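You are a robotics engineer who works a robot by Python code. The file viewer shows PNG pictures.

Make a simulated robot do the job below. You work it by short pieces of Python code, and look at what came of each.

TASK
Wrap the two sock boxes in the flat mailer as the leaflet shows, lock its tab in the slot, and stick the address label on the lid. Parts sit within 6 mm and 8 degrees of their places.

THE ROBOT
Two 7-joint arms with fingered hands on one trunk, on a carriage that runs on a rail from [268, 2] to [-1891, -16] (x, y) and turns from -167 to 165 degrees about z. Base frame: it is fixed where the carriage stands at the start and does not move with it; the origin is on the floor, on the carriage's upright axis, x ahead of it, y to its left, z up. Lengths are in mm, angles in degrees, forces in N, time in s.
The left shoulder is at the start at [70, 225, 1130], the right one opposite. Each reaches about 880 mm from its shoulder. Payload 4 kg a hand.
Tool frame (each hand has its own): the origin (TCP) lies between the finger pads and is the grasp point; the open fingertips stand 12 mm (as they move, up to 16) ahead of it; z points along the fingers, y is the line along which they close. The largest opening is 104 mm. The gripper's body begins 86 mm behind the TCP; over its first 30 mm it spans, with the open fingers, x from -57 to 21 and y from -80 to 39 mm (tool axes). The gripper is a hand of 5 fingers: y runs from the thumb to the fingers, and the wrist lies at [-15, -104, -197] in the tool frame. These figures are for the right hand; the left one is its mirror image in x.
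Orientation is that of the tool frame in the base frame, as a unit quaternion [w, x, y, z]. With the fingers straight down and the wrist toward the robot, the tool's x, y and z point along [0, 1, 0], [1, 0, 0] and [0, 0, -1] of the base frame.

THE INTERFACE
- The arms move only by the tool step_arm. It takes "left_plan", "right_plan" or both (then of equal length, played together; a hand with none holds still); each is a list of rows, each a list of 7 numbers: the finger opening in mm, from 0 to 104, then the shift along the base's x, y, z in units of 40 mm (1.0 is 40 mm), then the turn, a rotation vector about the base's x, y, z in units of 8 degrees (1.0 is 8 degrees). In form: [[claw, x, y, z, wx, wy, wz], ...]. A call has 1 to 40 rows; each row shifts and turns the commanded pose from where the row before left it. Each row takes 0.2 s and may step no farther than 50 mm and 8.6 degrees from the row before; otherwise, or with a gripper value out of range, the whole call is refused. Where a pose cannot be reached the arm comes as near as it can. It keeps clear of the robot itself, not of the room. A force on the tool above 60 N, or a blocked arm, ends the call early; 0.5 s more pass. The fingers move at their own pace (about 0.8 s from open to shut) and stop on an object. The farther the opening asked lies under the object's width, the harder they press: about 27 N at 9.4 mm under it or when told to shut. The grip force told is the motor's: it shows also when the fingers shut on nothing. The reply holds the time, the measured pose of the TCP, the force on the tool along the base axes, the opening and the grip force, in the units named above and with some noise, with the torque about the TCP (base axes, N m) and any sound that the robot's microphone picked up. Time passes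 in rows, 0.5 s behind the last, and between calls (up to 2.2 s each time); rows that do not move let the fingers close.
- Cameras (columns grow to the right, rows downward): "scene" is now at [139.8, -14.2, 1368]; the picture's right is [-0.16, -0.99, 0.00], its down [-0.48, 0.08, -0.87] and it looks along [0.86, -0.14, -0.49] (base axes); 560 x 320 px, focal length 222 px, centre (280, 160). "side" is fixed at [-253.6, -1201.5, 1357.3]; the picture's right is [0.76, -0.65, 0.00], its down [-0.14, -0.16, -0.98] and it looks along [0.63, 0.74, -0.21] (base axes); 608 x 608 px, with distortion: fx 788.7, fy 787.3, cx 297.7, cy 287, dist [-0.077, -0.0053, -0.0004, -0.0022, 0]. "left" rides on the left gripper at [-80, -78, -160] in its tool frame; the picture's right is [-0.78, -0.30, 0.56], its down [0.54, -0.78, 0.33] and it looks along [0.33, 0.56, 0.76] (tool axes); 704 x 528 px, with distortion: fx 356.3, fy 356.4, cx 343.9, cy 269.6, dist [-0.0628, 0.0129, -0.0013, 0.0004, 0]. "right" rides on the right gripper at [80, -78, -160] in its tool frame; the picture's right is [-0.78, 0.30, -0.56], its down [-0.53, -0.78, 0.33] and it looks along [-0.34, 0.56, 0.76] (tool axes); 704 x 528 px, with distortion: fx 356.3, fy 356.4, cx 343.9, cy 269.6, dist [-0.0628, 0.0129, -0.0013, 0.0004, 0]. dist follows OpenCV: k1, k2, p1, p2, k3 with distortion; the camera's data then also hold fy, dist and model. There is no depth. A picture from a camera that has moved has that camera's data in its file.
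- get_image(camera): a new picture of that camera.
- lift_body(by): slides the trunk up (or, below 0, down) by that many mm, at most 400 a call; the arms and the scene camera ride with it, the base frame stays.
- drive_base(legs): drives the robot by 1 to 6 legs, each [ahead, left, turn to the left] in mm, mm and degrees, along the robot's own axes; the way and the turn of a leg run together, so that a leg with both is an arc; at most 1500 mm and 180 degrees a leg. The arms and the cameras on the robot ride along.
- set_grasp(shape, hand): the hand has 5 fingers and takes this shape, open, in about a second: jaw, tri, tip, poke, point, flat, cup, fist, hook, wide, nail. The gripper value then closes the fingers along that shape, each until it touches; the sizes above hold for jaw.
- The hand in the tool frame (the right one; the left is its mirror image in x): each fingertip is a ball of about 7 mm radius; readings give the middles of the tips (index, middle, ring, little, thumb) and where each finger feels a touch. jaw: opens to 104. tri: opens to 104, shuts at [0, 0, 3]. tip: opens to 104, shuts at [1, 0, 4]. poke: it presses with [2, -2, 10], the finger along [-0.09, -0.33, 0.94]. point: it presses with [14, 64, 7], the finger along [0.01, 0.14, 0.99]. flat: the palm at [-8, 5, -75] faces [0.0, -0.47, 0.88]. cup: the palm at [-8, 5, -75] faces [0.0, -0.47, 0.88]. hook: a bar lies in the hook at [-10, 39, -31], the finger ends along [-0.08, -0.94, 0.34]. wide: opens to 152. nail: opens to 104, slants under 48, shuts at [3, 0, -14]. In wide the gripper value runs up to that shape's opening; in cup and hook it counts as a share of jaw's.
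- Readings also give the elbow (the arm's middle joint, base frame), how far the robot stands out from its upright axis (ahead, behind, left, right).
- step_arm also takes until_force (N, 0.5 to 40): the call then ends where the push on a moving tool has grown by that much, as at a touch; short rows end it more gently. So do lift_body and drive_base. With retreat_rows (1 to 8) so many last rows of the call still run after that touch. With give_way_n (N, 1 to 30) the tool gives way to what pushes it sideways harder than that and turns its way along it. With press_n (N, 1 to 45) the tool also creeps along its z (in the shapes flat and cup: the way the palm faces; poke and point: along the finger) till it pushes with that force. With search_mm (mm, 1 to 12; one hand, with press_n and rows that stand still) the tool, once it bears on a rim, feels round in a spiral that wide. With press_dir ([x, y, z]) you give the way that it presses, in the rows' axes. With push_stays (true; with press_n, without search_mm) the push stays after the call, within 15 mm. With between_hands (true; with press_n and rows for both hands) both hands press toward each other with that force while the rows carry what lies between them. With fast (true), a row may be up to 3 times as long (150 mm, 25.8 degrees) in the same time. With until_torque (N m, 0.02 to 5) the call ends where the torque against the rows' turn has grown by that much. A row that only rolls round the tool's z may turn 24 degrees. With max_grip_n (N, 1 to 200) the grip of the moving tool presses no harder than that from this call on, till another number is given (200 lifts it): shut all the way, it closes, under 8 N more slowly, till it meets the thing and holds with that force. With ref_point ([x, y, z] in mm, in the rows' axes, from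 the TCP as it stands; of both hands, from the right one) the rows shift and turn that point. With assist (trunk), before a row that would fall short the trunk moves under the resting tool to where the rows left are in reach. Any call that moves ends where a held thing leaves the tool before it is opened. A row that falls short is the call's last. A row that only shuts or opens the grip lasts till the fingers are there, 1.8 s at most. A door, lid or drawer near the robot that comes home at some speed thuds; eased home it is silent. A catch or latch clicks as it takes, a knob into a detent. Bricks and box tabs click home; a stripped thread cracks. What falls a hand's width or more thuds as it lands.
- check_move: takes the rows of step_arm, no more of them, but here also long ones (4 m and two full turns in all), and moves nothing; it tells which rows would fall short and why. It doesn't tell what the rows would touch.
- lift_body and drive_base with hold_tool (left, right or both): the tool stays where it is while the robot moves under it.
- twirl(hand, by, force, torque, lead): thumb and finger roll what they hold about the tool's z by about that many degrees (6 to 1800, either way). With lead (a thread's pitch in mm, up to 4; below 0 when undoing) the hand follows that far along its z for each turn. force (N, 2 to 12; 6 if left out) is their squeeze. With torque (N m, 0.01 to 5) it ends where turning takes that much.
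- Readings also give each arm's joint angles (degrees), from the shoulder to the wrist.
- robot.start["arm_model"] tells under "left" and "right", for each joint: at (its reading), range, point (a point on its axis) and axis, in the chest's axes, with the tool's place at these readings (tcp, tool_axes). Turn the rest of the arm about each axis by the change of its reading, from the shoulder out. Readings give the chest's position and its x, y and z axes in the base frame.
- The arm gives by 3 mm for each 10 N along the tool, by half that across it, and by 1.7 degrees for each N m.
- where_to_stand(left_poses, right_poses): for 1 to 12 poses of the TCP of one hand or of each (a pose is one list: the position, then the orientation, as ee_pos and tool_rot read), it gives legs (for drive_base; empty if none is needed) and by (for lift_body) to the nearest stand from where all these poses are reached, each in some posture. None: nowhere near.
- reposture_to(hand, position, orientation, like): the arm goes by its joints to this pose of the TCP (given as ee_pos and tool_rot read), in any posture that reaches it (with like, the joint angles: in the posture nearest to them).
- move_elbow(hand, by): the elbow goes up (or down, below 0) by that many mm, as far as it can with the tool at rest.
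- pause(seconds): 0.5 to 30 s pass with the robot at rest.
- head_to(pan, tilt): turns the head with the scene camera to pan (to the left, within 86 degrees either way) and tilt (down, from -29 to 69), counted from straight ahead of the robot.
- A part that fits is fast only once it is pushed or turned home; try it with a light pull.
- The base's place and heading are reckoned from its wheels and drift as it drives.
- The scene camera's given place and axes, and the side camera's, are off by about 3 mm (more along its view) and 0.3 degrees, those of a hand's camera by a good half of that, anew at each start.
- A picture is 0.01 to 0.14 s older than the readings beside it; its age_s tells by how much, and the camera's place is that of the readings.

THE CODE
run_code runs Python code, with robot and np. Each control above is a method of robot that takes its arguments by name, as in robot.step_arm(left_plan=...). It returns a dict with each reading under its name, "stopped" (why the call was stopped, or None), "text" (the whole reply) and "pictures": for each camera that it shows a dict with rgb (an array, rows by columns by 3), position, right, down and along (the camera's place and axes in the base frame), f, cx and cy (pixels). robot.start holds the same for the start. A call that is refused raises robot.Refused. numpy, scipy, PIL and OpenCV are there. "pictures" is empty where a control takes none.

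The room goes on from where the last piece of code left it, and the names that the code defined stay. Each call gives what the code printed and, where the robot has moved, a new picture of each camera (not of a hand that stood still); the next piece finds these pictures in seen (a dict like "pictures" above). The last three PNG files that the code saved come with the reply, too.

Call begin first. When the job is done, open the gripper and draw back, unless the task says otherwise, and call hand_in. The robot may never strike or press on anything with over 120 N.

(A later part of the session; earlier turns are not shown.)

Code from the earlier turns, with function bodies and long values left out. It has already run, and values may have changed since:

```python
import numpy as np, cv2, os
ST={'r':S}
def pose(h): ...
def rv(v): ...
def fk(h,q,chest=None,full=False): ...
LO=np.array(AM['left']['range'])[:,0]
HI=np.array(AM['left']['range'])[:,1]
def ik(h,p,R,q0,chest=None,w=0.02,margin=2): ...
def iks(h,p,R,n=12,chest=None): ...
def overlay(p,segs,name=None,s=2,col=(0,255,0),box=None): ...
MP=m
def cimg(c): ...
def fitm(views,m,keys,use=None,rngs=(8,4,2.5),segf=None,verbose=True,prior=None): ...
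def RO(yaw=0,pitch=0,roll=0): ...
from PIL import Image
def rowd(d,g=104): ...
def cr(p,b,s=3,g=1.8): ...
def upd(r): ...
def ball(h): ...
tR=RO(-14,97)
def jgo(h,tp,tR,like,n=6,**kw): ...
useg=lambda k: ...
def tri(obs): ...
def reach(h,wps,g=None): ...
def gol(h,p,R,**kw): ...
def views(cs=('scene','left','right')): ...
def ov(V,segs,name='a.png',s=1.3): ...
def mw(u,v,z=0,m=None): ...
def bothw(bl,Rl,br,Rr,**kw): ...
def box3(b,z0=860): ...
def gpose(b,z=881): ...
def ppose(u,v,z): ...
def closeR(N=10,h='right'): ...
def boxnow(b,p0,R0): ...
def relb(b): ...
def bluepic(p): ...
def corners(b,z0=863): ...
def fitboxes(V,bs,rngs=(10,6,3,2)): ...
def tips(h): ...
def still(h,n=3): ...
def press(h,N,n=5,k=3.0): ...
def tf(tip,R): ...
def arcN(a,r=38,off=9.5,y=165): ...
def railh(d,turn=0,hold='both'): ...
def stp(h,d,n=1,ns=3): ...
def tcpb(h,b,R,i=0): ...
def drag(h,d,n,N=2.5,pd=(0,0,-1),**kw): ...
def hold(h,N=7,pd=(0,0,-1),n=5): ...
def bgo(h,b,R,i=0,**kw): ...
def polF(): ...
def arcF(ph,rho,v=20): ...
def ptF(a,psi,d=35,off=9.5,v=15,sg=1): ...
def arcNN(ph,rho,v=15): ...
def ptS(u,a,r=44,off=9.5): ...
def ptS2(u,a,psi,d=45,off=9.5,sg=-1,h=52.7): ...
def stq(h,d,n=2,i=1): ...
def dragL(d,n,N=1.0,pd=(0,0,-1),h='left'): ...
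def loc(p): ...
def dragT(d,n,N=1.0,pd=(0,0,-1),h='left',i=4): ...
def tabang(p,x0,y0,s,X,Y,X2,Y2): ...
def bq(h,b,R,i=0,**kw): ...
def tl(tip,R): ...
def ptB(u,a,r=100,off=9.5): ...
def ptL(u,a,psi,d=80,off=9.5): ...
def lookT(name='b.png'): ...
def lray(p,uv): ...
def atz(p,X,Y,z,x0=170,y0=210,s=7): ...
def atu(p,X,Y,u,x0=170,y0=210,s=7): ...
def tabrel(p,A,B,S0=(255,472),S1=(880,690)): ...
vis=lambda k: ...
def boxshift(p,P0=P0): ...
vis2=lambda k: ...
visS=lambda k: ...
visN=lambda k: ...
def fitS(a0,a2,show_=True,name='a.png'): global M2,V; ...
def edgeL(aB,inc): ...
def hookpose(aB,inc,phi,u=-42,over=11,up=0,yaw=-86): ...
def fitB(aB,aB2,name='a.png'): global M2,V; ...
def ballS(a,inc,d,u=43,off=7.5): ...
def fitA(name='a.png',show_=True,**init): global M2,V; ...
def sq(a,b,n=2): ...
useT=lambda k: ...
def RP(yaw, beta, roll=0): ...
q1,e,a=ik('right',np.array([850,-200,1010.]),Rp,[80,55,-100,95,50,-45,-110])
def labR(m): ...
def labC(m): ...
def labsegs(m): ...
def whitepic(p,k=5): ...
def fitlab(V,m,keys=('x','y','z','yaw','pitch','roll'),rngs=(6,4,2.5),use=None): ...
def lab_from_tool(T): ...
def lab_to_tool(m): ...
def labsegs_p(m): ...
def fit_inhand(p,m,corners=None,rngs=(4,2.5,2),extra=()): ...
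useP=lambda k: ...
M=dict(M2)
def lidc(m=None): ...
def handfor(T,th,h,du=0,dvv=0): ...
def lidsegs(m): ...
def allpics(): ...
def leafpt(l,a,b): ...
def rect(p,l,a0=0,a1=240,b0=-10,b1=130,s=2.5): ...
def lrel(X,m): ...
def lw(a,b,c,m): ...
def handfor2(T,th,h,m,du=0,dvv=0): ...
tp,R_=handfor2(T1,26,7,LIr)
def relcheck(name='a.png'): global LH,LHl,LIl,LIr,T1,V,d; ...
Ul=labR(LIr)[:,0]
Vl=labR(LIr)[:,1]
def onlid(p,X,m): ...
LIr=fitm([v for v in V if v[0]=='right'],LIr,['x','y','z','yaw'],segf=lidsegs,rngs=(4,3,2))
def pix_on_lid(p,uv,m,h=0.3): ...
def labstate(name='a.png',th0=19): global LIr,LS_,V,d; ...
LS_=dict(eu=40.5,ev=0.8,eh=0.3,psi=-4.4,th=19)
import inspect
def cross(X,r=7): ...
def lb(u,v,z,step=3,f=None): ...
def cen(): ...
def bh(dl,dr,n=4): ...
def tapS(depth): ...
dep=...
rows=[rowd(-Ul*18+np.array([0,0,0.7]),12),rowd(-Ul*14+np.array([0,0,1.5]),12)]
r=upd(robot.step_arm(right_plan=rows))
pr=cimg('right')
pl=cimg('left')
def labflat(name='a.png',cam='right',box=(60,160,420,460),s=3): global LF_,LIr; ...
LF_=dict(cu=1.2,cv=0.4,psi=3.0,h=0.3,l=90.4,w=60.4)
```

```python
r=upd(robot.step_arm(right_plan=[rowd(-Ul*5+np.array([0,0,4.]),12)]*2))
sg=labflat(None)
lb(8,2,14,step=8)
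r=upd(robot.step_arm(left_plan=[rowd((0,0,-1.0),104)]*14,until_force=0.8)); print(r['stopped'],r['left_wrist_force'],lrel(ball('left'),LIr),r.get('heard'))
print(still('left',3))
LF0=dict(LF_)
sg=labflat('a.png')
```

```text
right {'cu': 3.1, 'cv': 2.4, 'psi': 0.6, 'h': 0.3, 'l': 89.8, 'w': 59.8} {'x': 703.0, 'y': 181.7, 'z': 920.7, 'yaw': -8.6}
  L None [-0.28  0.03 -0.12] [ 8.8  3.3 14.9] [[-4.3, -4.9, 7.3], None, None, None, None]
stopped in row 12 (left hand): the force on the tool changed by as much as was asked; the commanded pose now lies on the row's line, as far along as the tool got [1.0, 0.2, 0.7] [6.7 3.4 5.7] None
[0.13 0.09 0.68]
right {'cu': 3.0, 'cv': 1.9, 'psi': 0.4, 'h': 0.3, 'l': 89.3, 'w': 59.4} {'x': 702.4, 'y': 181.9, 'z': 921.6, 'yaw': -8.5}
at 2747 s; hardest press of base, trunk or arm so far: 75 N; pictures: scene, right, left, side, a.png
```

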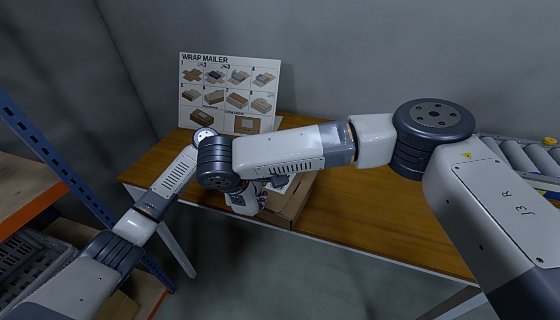

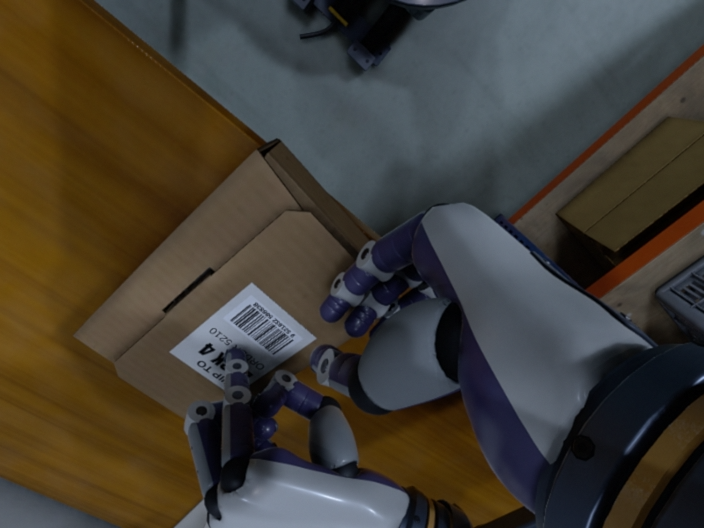

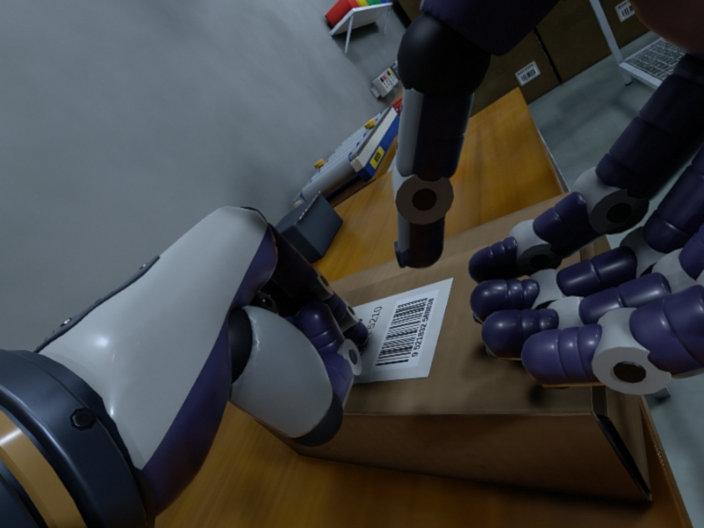

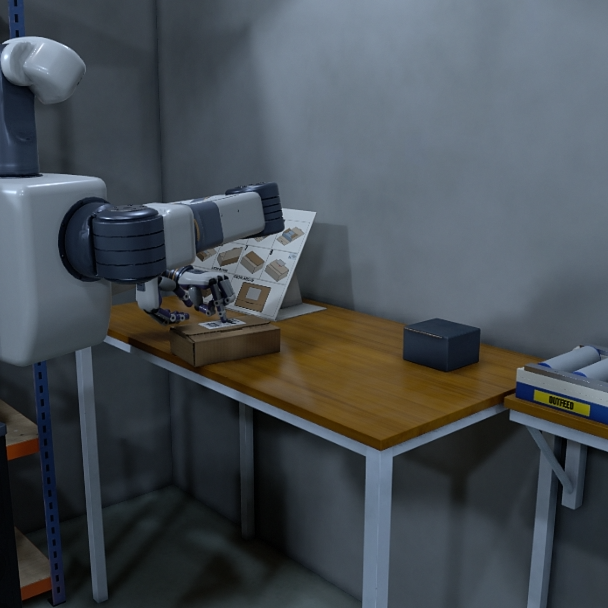

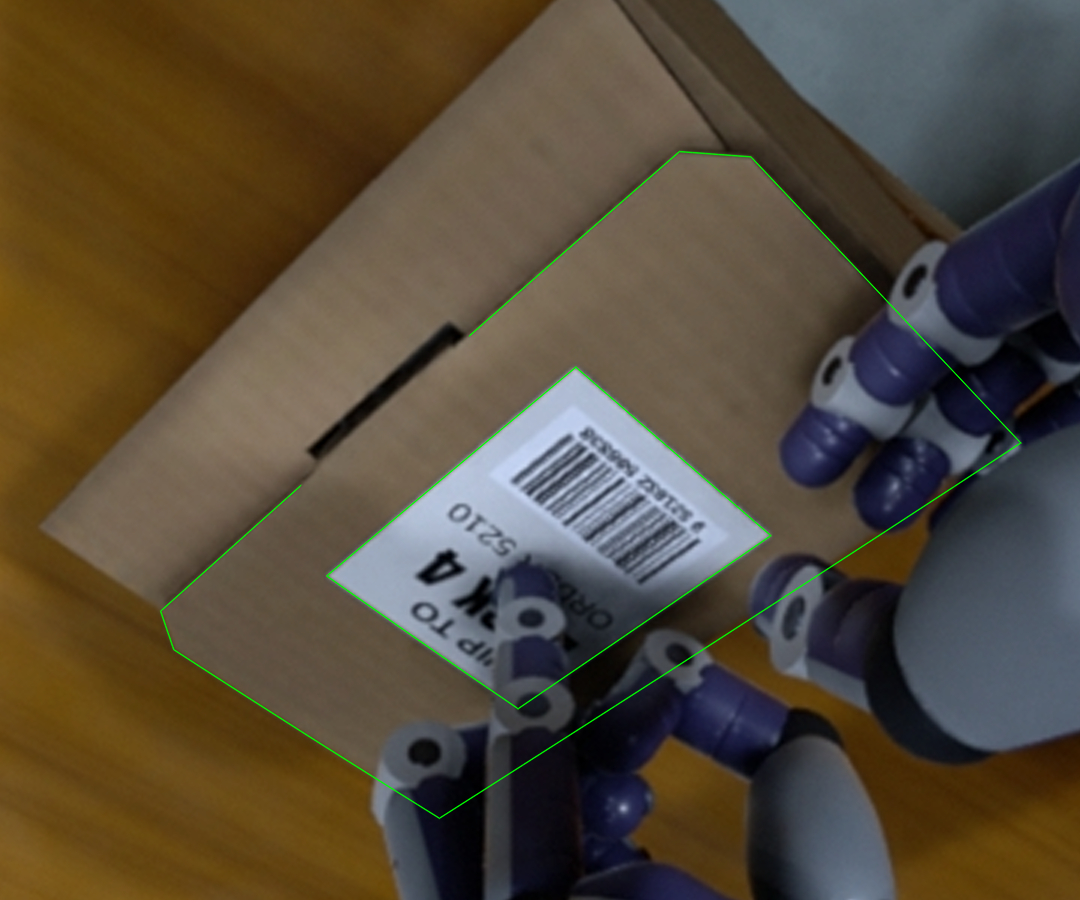

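```python
p0=cimg('right')
F=stq('left',-Ul*3.0-Vl*2.2,n=4,i=0)
sg=labflat('a.png'); print(lrel(ball('left'),LIr), ST['r'].get('heard'))
p1=cimg('right')
A=np.dstack([p0['rgb'].mean(2),p1['rgb'].mean(2),p1['rgb'].mean(2)])[180:440,60:380]
Image.fromarray(cv2.resize(np.clip(A*1.4,0,255).astype('u1'),None,fx=4,fy=4,interpolation=cv2.INTER_CUBIC)).save('b.png')
```

```text
[0.17 0.14 0.91] [ 6.  16.6 65.6] [[-1.9, -1.6, 9.5], None, None, None, None]
right {'cu': 2.9, 'cv': 2.0, 'psi': 0.6, 'h': 0.3, 'l': 89.3, 'w': 59.6} {'x': 704.3, 'y': 181.1, 'z': 922.6, 'yaw': -8.5}
[6.  0.3 3. ] None
at 2749 s; hardest press of base, trunk or arm so far: 75 N; pictures: scene, left, side, a.png, b.png
```

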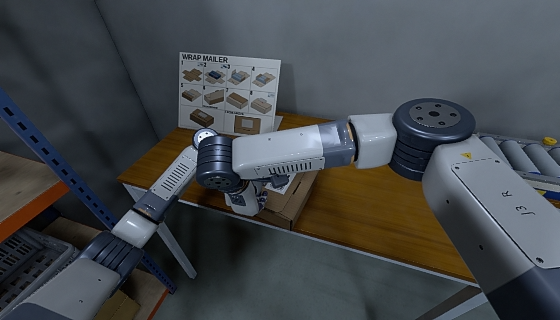

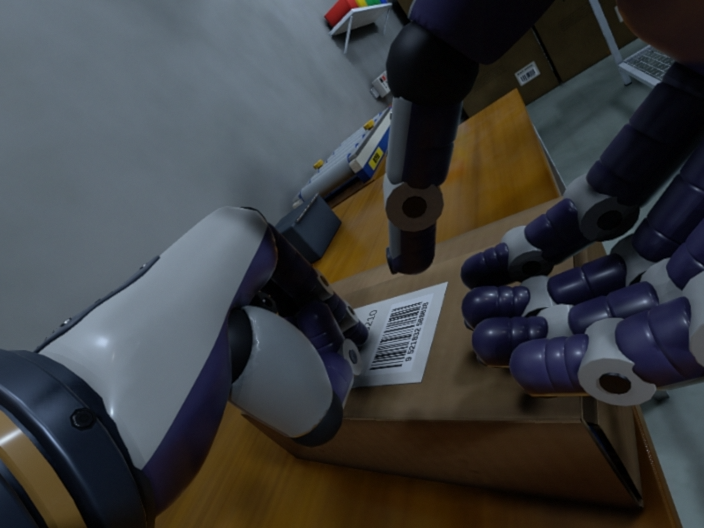

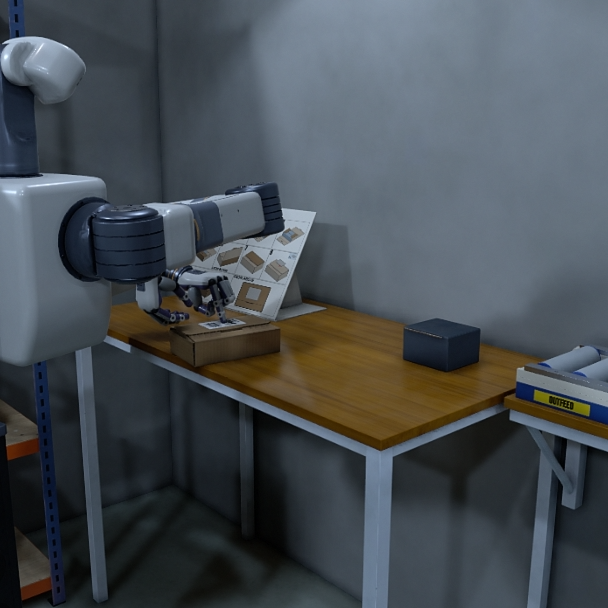

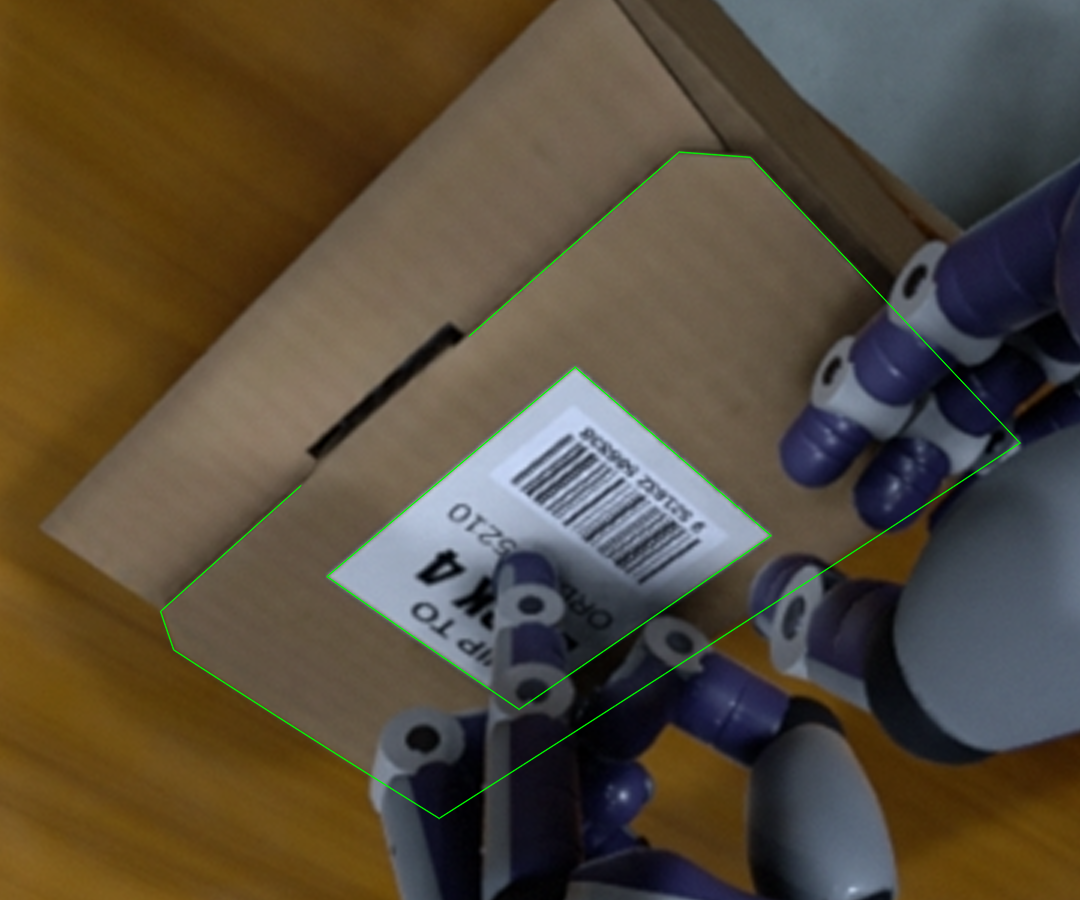

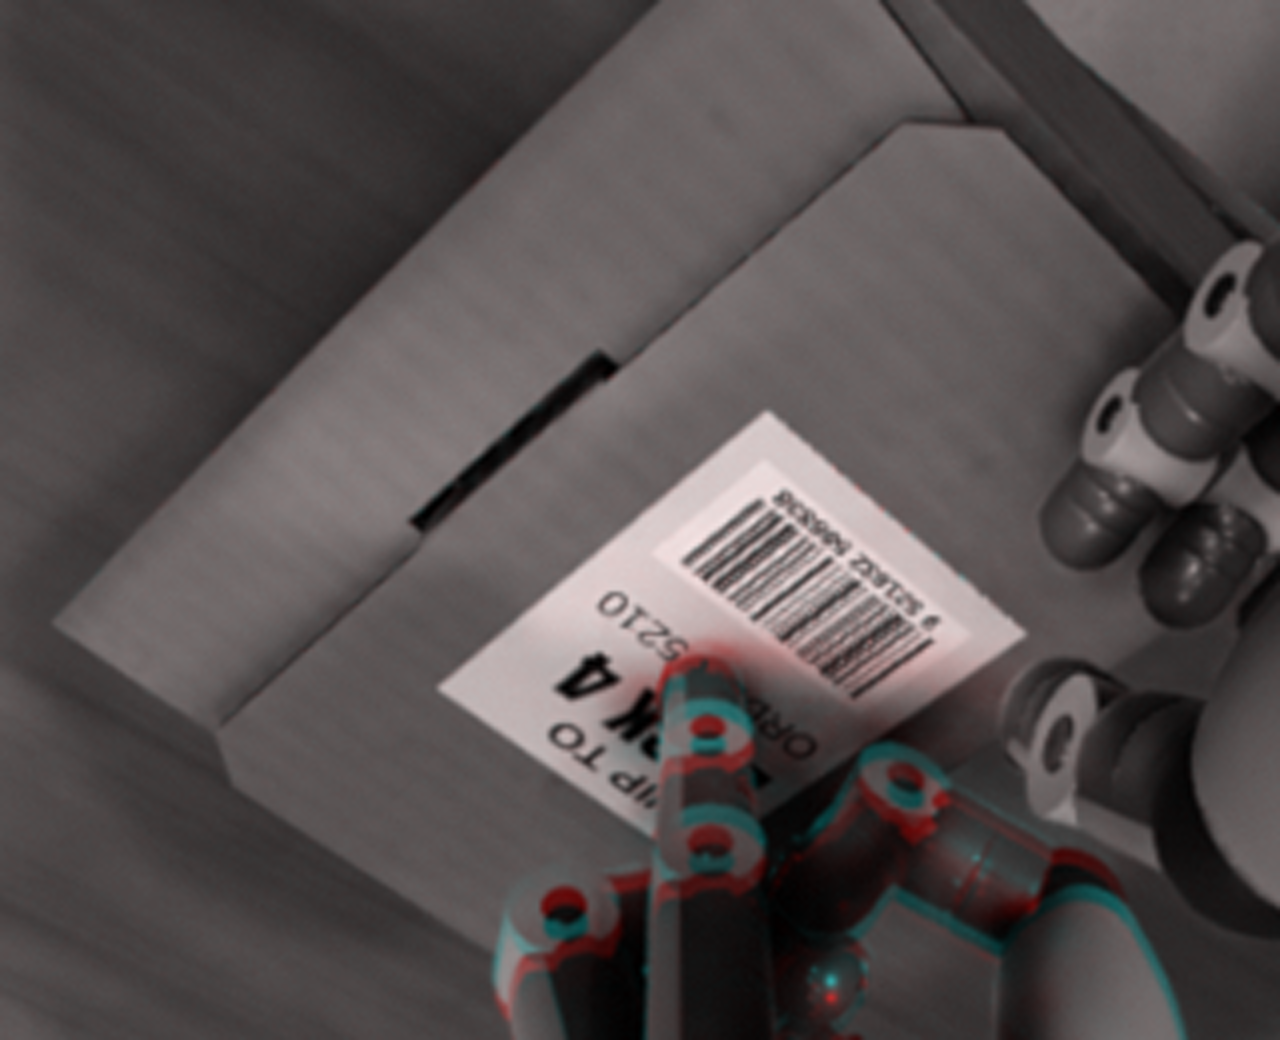

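```python
ST['r'].pop('heard',None)
r=upd(robot.step_arm(left_plan=[rowd((0,0,0),104)]*12,press_n=6,press_dir=[0,0,-1.]))
print(r['stopped'],r['left_wrist_force'],lrel(ball('left'),LIr),r.get('heard'))
print(r['text'][-600:])
sg=labflat('a.png')
p1=cimg('right')
A=np.dstack([p0['rgb'].mean(2),p1['rgb'].mean(2),p1['rgb'].mean(2)])[120:440,60:380]
Image.fromarray(cv2.resize(np.clip(A*1.4,0,255).astype('u1'),None,fx=3.5,fy=3.5,interpolation=cv2.INTER_CUBIC)).save('b.png')
```

```text
None [2.0, -2.7, 6.2] [6.1 1.2 1.2] None
4.2], [-11.1, 12.8, 4.2], [-27.4, 14.2, 0.1], [-42.5, 14.4, -12.0], [0.7, -13.9, 3.6]]
right_joint angles: [92.9, -2.1, -98.9, 93.7, 72.1, -91.2, -70.3]
right_elbow: [601.1, -75.7, 1197.7]
left joints allow a turn about the tool's z of: [120.0, -70.0]
trunk travel left (down, up): [-680.0, 260.0]
robot x, y, heading: [157.7, 0.3, 15.4]
stands out: [640.0, 2226.0, 708.0, 283.0]
chest position: [157.5, 0.7, 1184.6]
chest axes: [[0.9638, 0.2664, 0.0006], [-0.2664, 0.9638, 0.0006], [-0.0004, -0.0007, 1.0]]
head pan, tilt: [3.0, 42.0]
hardest press of base, trunk or arm so far: 75 N
stops so far: 1
right {'cu': 3.0, 'cv': 2.0, 'psi': 0.4, 'h': 0.3, 'l': 89.3, 'w': 59.8} {'x': 703.8, 'y': 179.5, 'z': 921.4, 'yaw': -8.5}
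at 2752 s; hardest press of base, trunk or arm so far: 75 N; pictures: scene, side, a.png, b.png
```

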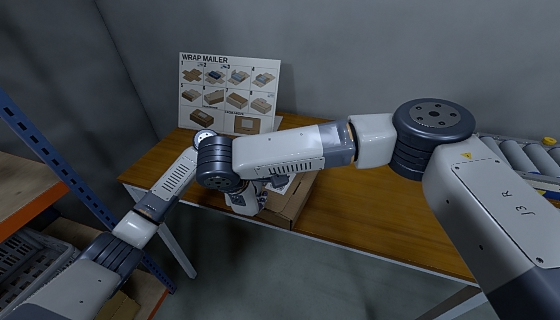

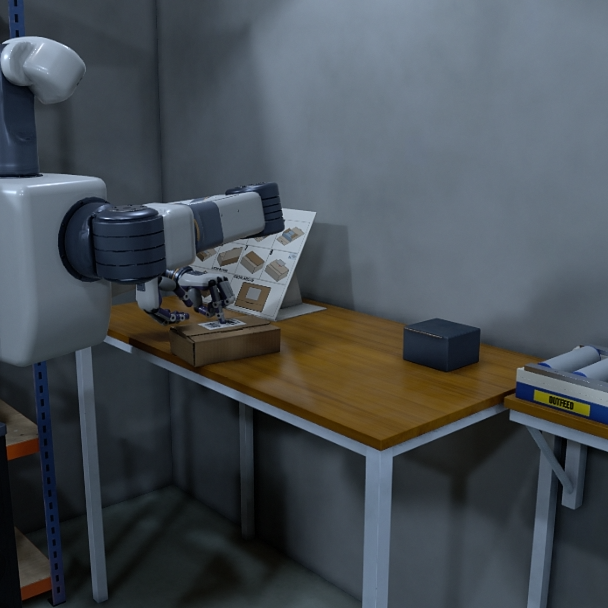

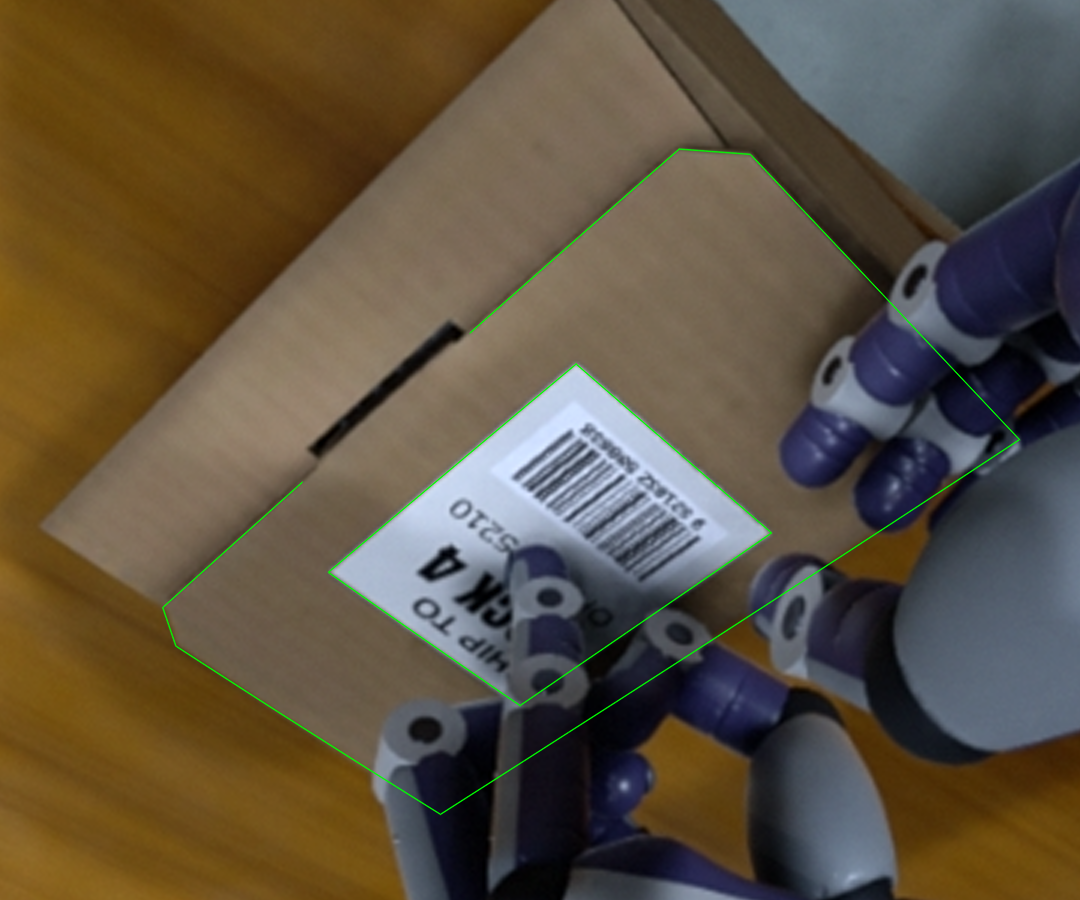

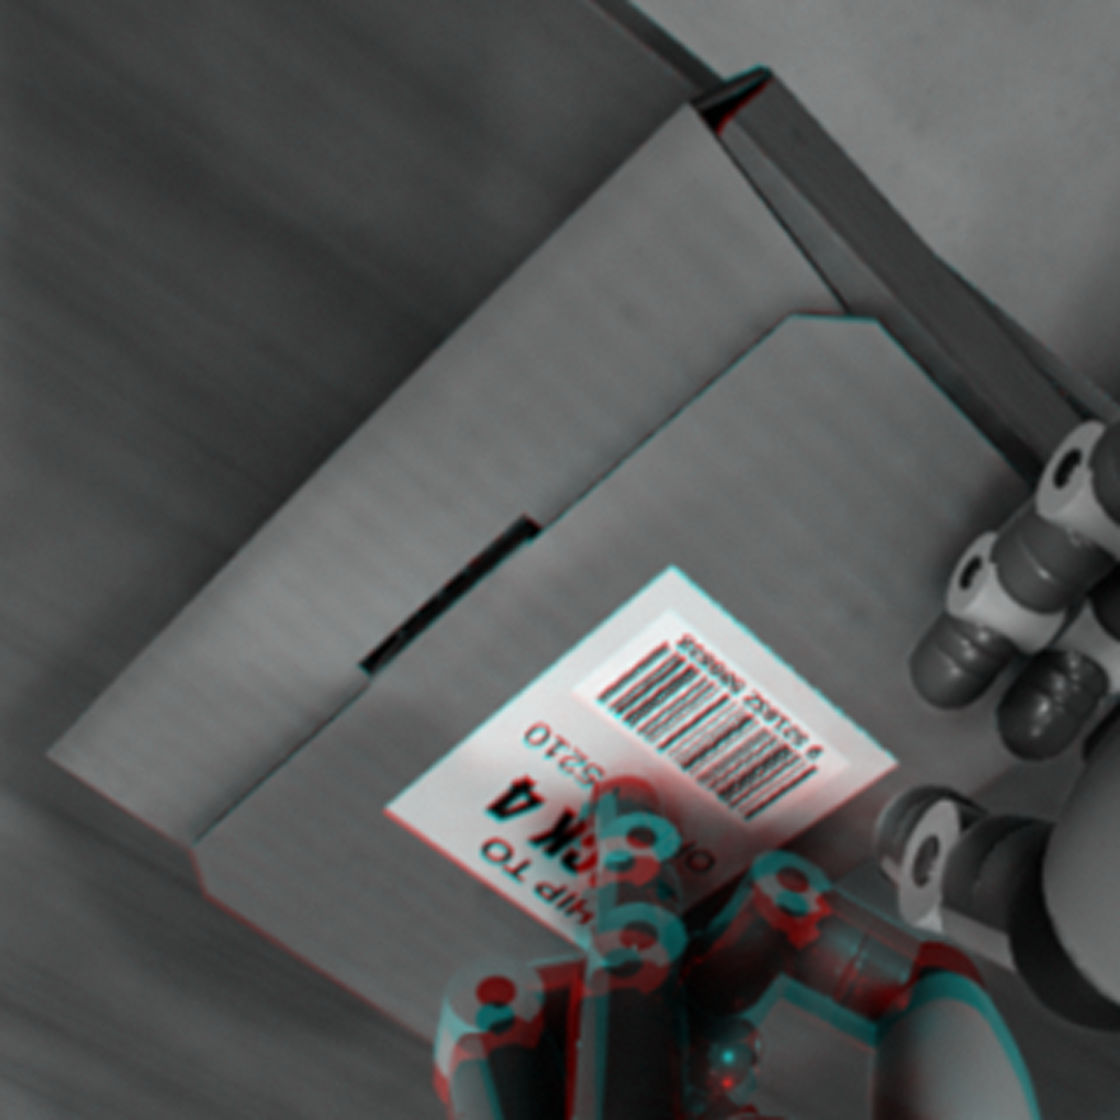

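```python
def pressat(u,v,N=7,n=8):
    b=lrel(ball('left'),LIr)
    if b[2]<12:
        upd(robot.step_arm(left_plan=[rowd((0,0,(14-b[2])/3),104)]*3))
    lb(u,v,12,step=12)
    r=upd(robot.step_arm(left_plan=[rowd((0,0,-1.5),104)]*8,until_force=1.5))
    r=upd(robot.step_arm(left_plan=[rowd((0,0,0),104)]*n,press_n=N,press_dir=[0,0,-1.]))
    print('press',u,v,r['stopped'],r['left_wrist_force'],lrel(ball('left'),LIr),r.get('heard'))
pressat(36,-16); pressat(36,22)
upd(robot.step_arm(left_plan=[rowd((0,0,5),104)]*3))
sg=labflat('a.png')
d_=np.array([0,0,70.])-Ul*5-Vl*25
rows=[rowd(d_/5,12)]*5
print(robot.check_move(right_plan=rows)['text'][:200])
r=upd(robot.step_arm(right_plan=rows)); print(r['stopped'],r['right_joint angles'],r['right_wrist_force'])
```

```text
L None [-0.45  0.14 -0.35] [ 38.1 -14.5  14. ] [[-1.5, -3.3, 6.9], None, None, None, None]
press 36 -16 None [-0.1, 0.5, 6.2] [ 39.  -16.9   0.8] None
  L None [0.06 0.08 0.04] [35.8 19.6 15. ] [[-1.7, 0.9, 8.3], None, None, None, None]
press 36 22 None [-0.3, 0.1, 7.5] [36.2 21.2  2.2] None
right {'cu': 3.0, 'cv': 2.2, 'psi': 0.3, 'h': 0.3, 'l': 89.2, 'w': 60.2} {'x': 701.7, 'y': 179.9, 'z': 920.7, 'yaw': -8.5}
every row is in reach
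right fingertips at the last pose, as now bent (base frame): [[617.0, 175.0, 1018.0], [616.0, 192.0, 1017.0], [612.0, 208.0, 1017.0], [601.0, 224.0, 1021.0], [630.0, 183.0, 1041.
None [98.8, 2.0, -92.3, 99.9, 78.3, -97.2, -70.4] [0.1, 0.1, 1.0]
at 2768 s; hardest press of base, trunk or arm so far: 75 N; pictures: scene, right, left, side, a.png
```

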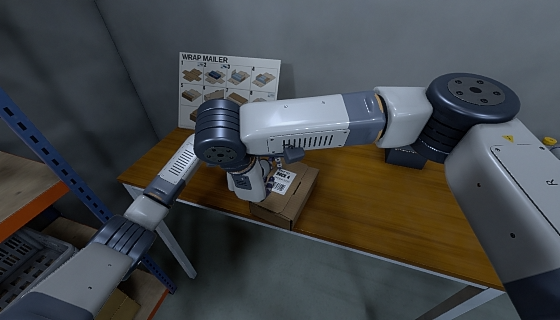

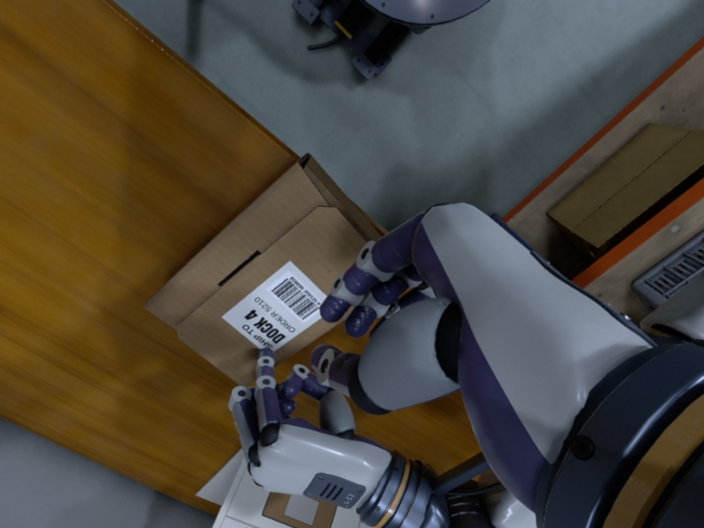

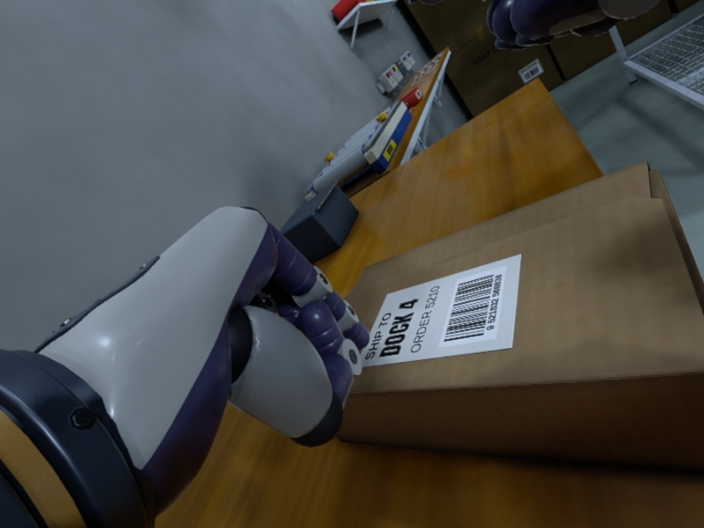

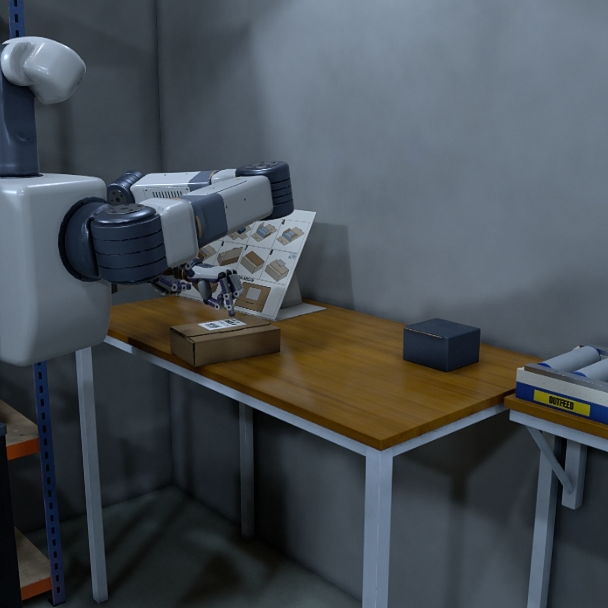

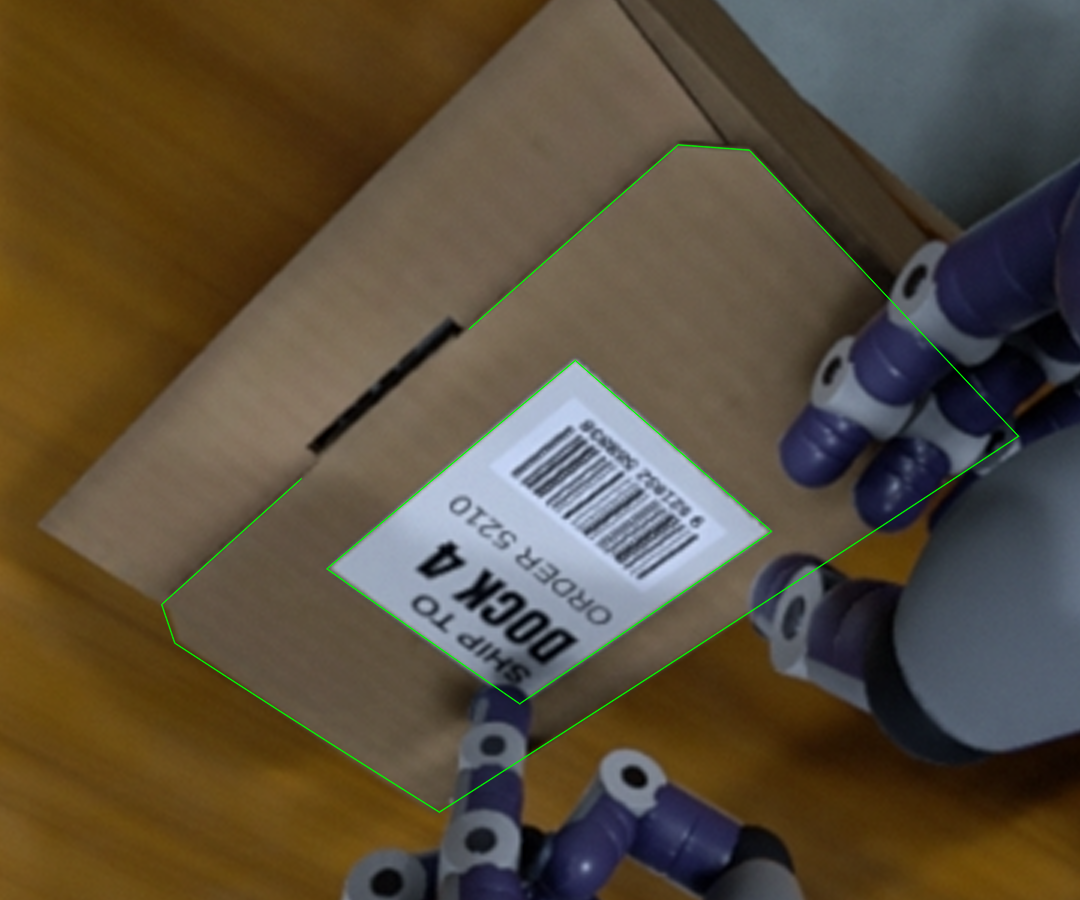

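```python
pl_,Rl_=pose('left'); pr_,Rr2=pose('right')
cl=pl_+Rl_@np.array([-80,-78,-160]); crr=pr_+Rr2@np.array([80,-78,-160])
print('left cam',lrel(cl,LIr),'left wrist',lrel(pl_+Rl_@np.array([15,-104,-197]),LIr),'ball',lrel(ball('left'),LIr))
print('right cam',lrel(crr,LIr),'right wrist',lrel(pr_+Rr2@np.array([-15,-104,-197]),LIr),[lrel(t,LIr) for t in tips('right')])
print(ST['r']['left_joint angles'],ST['r']['left_elbow'],ST['r']['right_joint angles'],ST['r']['right_elbow'])
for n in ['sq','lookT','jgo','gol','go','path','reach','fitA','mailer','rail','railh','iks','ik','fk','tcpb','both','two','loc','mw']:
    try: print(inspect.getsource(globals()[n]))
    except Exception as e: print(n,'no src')
print(M,MP)
```

```text
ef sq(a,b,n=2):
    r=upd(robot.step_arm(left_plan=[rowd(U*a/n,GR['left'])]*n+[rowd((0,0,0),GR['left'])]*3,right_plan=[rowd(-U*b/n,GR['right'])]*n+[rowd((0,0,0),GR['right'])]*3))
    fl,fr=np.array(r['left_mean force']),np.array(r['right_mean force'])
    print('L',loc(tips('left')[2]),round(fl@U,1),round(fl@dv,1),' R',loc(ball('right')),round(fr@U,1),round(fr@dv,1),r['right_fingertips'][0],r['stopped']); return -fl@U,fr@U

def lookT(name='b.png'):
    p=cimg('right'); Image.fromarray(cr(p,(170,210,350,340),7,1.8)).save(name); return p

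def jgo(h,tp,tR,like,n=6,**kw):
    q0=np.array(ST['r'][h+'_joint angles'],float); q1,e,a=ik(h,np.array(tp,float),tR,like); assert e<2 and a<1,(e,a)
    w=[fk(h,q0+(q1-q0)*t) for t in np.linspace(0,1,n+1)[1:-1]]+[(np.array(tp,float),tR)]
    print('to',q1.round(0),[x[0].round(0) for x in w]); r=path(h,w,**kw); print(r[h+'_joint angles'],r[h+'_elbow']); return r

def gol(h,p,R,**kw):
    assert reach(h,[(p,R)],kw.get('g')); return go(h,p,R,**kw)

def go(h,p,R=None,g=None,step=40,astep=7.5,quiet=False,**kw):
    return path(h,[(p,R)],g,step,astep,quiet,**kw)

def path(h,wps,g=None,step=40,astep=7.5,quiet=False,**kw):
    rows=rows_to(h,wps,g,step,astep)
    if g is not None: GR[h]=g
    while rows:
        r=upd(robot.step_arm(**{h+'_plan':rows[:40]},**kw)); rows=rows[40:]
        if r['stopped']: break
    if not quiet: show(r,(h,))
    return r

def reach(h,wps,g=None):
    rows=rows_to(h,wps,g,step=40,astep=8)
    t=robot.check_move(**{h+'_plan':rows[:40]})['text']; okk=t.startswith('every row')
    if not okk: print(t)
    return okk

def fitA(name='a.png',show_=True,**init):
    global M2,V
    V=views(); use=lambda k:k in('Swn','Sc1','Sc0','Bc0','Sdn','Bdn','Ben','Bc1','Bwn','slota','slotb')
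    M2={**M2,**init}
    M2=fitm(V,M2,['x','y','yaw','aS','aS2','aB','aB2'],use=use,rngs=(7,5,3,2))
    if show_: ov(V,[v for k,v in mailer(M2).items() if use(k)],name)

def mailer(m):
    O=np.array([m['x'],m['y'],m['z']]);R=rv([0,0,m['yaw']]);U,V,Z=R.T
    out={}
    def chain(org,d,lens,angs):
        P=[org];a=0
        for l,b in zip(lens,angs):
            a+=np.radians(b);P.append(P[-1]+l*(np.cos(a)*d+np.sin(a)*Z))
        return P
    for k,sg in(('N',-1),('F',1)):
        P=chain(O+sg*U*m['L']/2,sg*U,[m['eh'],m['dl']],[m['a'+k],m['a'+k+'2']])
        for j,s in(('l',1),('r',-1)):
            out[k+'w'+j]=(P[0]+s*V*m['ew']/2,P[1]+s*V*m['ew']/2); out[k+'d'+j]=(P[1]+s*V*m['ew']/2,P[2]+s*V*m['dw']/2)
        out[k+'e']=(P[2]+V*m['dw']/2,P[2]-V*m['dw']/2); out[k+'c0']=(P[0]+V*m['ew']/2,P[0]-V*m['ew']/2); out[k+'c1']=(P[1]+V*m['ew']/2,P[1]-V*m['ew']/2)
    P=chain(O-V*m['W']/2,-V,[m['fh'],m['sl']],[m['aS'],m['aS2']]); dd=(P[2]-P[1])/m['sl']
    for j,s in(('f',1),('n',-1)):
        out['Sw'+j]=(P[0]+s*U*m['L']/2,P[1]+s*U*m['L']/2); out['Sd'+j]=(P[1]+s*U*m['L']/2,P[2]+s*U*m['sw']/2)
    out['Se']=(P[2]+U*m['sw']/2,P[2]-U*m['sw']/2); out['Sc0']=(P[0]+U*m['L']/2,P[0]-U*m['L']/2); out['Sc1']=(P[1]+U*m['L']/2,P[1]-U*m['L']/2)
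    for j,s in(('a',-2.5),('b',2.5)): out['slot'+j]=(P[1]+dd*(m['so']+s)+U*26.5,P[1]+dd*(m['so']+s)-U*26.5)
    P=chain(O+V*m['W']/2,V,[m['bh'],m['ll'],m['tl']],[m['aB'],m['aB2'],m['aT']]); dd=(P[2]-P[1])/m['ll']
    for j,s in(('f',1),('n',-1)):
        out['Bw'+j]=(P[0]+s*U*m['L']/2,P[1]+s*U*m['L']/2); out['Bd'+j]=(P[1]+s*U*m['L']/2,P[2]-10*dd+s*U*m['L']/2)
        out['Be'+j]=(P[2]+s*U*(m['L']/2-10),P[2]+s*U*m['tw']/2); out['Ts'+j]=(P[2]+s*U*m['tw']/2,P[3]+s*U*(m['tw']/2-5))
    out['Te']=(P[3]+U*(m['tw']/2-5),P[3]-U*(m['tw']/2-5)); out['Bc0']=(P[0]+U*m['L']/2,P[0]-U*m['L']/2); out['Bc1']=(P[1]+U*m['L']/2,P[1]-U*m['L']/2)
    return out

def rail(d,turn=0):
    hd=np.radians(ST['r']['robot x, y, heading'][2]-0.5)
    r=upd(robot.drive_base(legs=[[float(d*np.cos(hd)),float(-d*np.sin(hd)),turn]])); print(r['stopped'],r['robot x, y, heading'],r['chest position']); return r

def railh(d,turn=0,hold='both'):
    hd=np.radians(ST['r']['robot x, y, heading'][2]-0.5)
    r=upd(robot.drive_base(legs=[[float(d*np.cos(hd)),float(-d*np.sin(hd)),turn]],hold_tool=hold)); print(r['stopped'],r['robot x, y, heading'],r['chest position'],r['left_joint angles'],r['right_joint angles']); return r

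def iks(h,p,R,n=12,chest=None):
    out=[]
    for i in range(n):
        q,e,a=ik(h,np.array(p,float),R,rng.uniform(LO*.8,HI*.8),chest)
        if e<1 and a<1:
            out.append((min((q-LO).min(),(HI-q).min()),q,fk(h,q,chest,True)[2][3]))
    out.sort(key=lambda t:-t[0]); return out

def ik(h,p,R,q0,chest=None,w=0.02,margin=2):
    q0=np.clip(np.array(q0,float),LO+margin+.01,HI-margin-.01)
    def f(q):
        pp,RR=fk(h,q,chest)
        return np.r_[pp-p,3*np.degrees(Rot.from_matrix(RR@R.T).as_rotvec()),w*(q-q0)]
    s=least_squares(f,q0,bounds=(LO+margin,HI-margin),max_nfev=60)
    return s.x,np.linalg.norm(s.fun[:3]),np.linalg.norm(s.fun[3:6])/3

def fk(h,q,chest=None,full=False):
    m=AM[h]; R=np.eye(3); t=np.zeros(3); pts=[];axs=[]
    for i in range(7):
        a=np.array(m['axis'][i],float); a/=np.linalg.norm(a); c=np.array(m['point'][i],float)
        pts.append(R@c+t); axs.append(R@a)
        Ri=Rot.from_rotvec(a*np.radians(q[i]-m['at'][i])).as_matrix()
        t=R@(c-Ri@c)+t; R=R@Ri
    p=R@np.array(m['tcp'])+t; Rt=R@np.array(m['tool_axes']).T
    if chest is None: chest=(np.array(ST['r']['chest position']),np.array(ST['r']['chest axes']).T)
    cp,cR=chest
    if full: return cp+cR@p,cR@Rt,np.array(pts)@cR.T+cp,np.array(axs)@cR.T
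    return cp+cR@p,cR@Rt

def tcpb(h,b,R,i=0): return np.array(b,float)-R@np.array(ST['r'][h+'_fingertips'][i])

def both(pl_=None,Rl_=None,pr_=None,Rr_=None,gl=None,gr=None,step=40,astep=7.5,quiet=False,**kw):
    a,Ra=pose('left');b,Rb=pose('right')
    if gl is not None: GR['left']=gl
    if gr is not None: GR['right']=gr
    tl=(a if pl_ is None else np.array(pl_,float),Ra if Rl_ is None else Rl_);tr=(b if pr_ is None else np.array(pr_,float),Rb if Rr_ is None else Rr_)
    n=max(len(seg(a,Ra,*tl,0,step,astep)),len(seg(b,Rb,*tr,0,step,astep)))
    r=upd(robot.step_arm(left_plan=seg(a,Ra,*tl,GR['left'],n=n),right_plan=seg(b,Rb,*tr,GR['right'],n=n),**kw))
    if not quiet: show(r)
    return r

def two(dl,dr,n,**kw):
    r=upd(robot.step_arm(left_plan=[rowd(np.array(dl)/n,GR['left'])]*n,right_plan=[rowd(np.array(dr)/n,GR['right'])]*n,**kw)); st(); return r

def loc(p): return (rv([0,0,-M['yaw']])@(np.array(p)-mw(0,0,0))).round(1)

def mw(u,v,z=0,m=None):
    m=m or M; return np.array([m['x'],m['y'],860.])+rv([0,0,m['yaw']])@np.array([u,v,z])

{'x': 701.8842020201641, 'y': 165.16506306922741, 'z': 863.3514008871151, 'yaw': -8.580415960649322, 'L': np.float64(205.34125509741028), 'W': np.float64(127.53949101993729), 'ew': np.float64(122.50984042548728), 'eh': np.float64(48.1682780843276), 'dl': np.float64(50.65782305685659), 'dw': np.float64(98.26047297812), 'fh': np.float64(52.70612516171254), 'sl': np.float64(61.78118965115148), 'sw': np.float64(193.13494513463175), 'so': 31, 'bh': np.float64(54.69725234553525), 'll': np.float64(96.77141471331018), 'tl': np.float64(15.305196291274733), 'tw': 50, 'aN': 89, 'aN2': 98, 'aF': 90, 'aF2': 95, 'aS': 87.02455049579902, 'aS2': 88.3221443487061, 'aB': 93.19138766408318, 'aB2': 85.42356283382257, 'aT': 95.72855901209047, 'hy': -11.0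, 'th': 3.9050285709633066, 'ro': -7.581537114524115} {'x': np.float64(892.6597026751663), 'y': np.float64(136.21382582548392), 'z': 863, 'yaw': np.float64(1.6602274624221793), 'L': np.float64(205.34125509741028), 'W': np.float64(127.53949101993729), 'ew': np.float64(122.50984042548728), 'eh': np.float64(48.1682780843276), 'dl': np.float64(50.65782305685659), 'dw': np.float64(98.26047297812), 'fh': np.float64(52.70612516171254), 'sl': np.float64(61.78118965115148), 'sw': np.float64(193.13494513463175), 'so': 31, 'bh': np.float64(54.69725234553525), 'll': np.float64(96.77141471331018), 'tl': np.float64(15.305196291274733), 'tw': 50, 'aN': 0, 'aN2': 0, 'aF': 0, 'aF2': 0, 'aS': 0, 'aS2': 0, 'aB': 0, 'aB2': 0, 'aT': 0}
at 2768 s; hardest press of base, trunk or arm so far: 75 N; pictures: none, as the robot has not moved
```

```python
print('left cam',lrel(cl,LIr),'left wrist',lrel(pl_+Rl_@np.array([15,-104,-197]),LIr),'ball',lrel(ball('left'),LIr))
print('right cam',lrel(crr,LIr),'right wrist',lrel(pr_+Rr2@np.array([-15,-104,-197]),LIr),[lrel(t,LIr) for t in tips('right')])
print(ST['r']['left_joint angles'],ST['r']['left_elbow'],ST['r']['right_joint angles'],ST['r']['right_elbow'])
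print(LO,HI)
# candidate rest/viewing poses for the right hand
q0=np.array(ST['r']['right_joint angles'],float)
for p_,R_,nm in [((600,20,1060),RO(45,0,18),'a'),((620,-20,1080),RO(30,0,0),'b'),((620,-20,1080),RO(45,20,0),'c')]:
    q,e,a=ik('right',np.array(p_,float),R_,[60,30,-40,90,40,-20,-20]); print(nm,q.round(0),round(e,1),round(a,1))
    print('   ',[s[1].round(0) for s in iks('right',p_,R_,6)][:3])
```

```text
left cam [-98.2 123.8 112.4] left wrist [-31.5 203.1 130.8] ball [39.3 22.9 15.8]
right cam [-163.7 -105.4  261.2] right wrist [-199.8  -14.4  299.7] [array([-82.1, -20. ,  97.7]), array([-85.1,  -2.6,  97.6]), array([-92.3,  12.7,  98. ]), array([-105.4,   25.8,  103.6]), array([-70.3, -11.2, 121.3])]
[49.1, 19.6, -33.1, 67.0, 102.2, -74.0, -68.5] [385.6, 405.2, 987.2] [98.8, 2.0, -92.3, 99.9, 78.3, -97.2, -70.4] [610.7, -100.8, 1234.0]
[ -66.  -23. -147.    2. -164. -115. -172.] [170. 147. 147. 144. 164. 115. 172.]
a [ 64.  52. -47. 131.  78. -78.  48.] 0.0 0.0
    [array([  52.,   43.,  -32.,  131., -107.,   91., -136.]), array([  43.,   25.,  -17.,  131.,   64., -110.,   37.]), array([  42.,   21.,  -14.,  131.,   61., -113.,   35.])]
b [  71.   46.  -48.  135.   65. -103.   59.] 0.0 0.0
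    [array([-55., 126.,  72., 135.,  77., -69.,  71.]), array([ 121.,   55., -104.,  135., -104.,   71., -110.]), array([-21., 145.,  33., 135.,  84., -37.,  77.])]
c [ 45.  50. -24. 142.  58. -84.  35.] 7.0 2.8
    []
at 2768 s; hardest press of base, trunk or arm so far: 75 N; pictures: none, as the robot has not moved
```

```python
p_,R_=pose('right')
r=gol('right',p_+np.array([0,-120,20.]),R_,quiet=True); print(r['stopped'],r['right_joint angles'],r['right_elbow'])
q0=np.array(ST['r']['right_joint angles'],float)
tp=np.array([610,10,1060.]); tR=RO(45,0,18)
q1,e,a=ik('right',tp,tR,[64,52,-47,131,78,-78,48]); print(q1.round(0),e,a)
for t in np.linspace(0,1,7):
    q=q0+(q1-q0)*t; P,R,pts,_=fk('right',q,None,True)
    print(P.round(0),'cam',(P+R@np.array([80,-78,-160])).round(0),'wrist',pts[5].round(0),'elbow',pts[3].round(0))
```

```text
Traceback (most recent call last):
  File "code398", line 2, in <module>
    r=gol('right',p_+np.array([0,-120,20.]),R_,quiet=True); print(r['stopped'],r['right_joint angles'],r['right_elbow'])
  File "code196", line 3, in gol
    assert reach(h,[(p,R)],kw.get('g')); return go(h,p,R,**kw)
           ~~~~~^^^^^^^^^^^^^^^^^^^^^^^
  File "code194", line 3, in reach
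    rows=rows_to(h,wps,g,step=40,astep=8)
  File "code3", line 22, in rows_to
    rows+=seg(p,R,p1,R1,g,step,astep); p,R=p1,R1
          ~~~^^^^^^^^^^^^^^^^^^^^^^^^
TypeError: labstate.<locals>.seg() takes from 1 to 2 positional arguments but 7 were given
at 2768 s; hardest press of base, trunk or arm so far: 75 N; pictures: none, as the robot has not moved
```

```python
import linecache
src=''.join(linecache.getlines('code3')); 
i=src.find('def seg'); j=src.find('def rows_to')
import ast
exec(src[i:j],globals())
p_,R_=pose('right')
r=gol('right',p_+np.array([0,-120,20.]),R_,quiet=True); print(r['stopped'],r['right_joint angles'],r['right_elbow'])
q0=np.array(ST['r']['right_joint angles'],float)
tp=np.array([610,10,1060.]); tR=RO(45,0,18)
q1,e,a=ik('right',tp,tR,[64,52,-47,131,78,-78,48]); print(q1.round(0),e,a)
for t in np.linspace(0,1,7):
    q=q0+(q1-q0)*t; P_,R_,pts,_=fk('right',q,None,True)
    print(P_.round(0),'cam',(P_+R_@np.array([80,-78,-160])).round(0),'wrist',pts[5].round(0),'elbow',pts[3].round(0))
```

```text
None [101.2, 21.9, -90.6, 121.8, 80.9, -98.9, -68.8] [623.6, -218.0, 1246.5]
[ 63.  54. -46. 130.  79. -77.  45.] 0.0005255992939505219 0.0003188071188879715
[ 622.   61. 1050.] cam [ 526.  -15. 1202.] wrist [ 504.   82. 1239.] elbow [ 622. -216. 1248.]
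[ 613.   53. 1041.] cam [ 507.  -28. 1184.] wrist [ 523.   56. 1246.] elbow [ 623. -247. 1214.]
[ 605.   45. 1036.] cam [ 491.  -29. 1176.] wrist [ 542.   26. 1250.] elbow [ 618. -278. 1183.]
[ 599.   37. 1035.] cam [ 483.  -23. 1179.] wrist [ 559.   -8. 1250.] elbow [ 607. -310. 1155.]
[ 597.   29. 1039.] cam [ 488.  -17. 1193.] wrist [ 574.  -44. 1249.] elbow [ 591. -342. 1131.]
[ 601.   21. 1047.] cam [ 507.  -16. 1214.] wrist [ 584.  -81. 1246.] elbow [ 570. -372. 1114.]
[ 610.   10. 1060.] cam [ 536.  -26. 1237.] wrist [ 589. -117. 1243.] elbow [ 546. -402. 1102.]
at 2770 s; hardest press of base, trunk or arm so far: 75 N; pictures: scene, right, side
```

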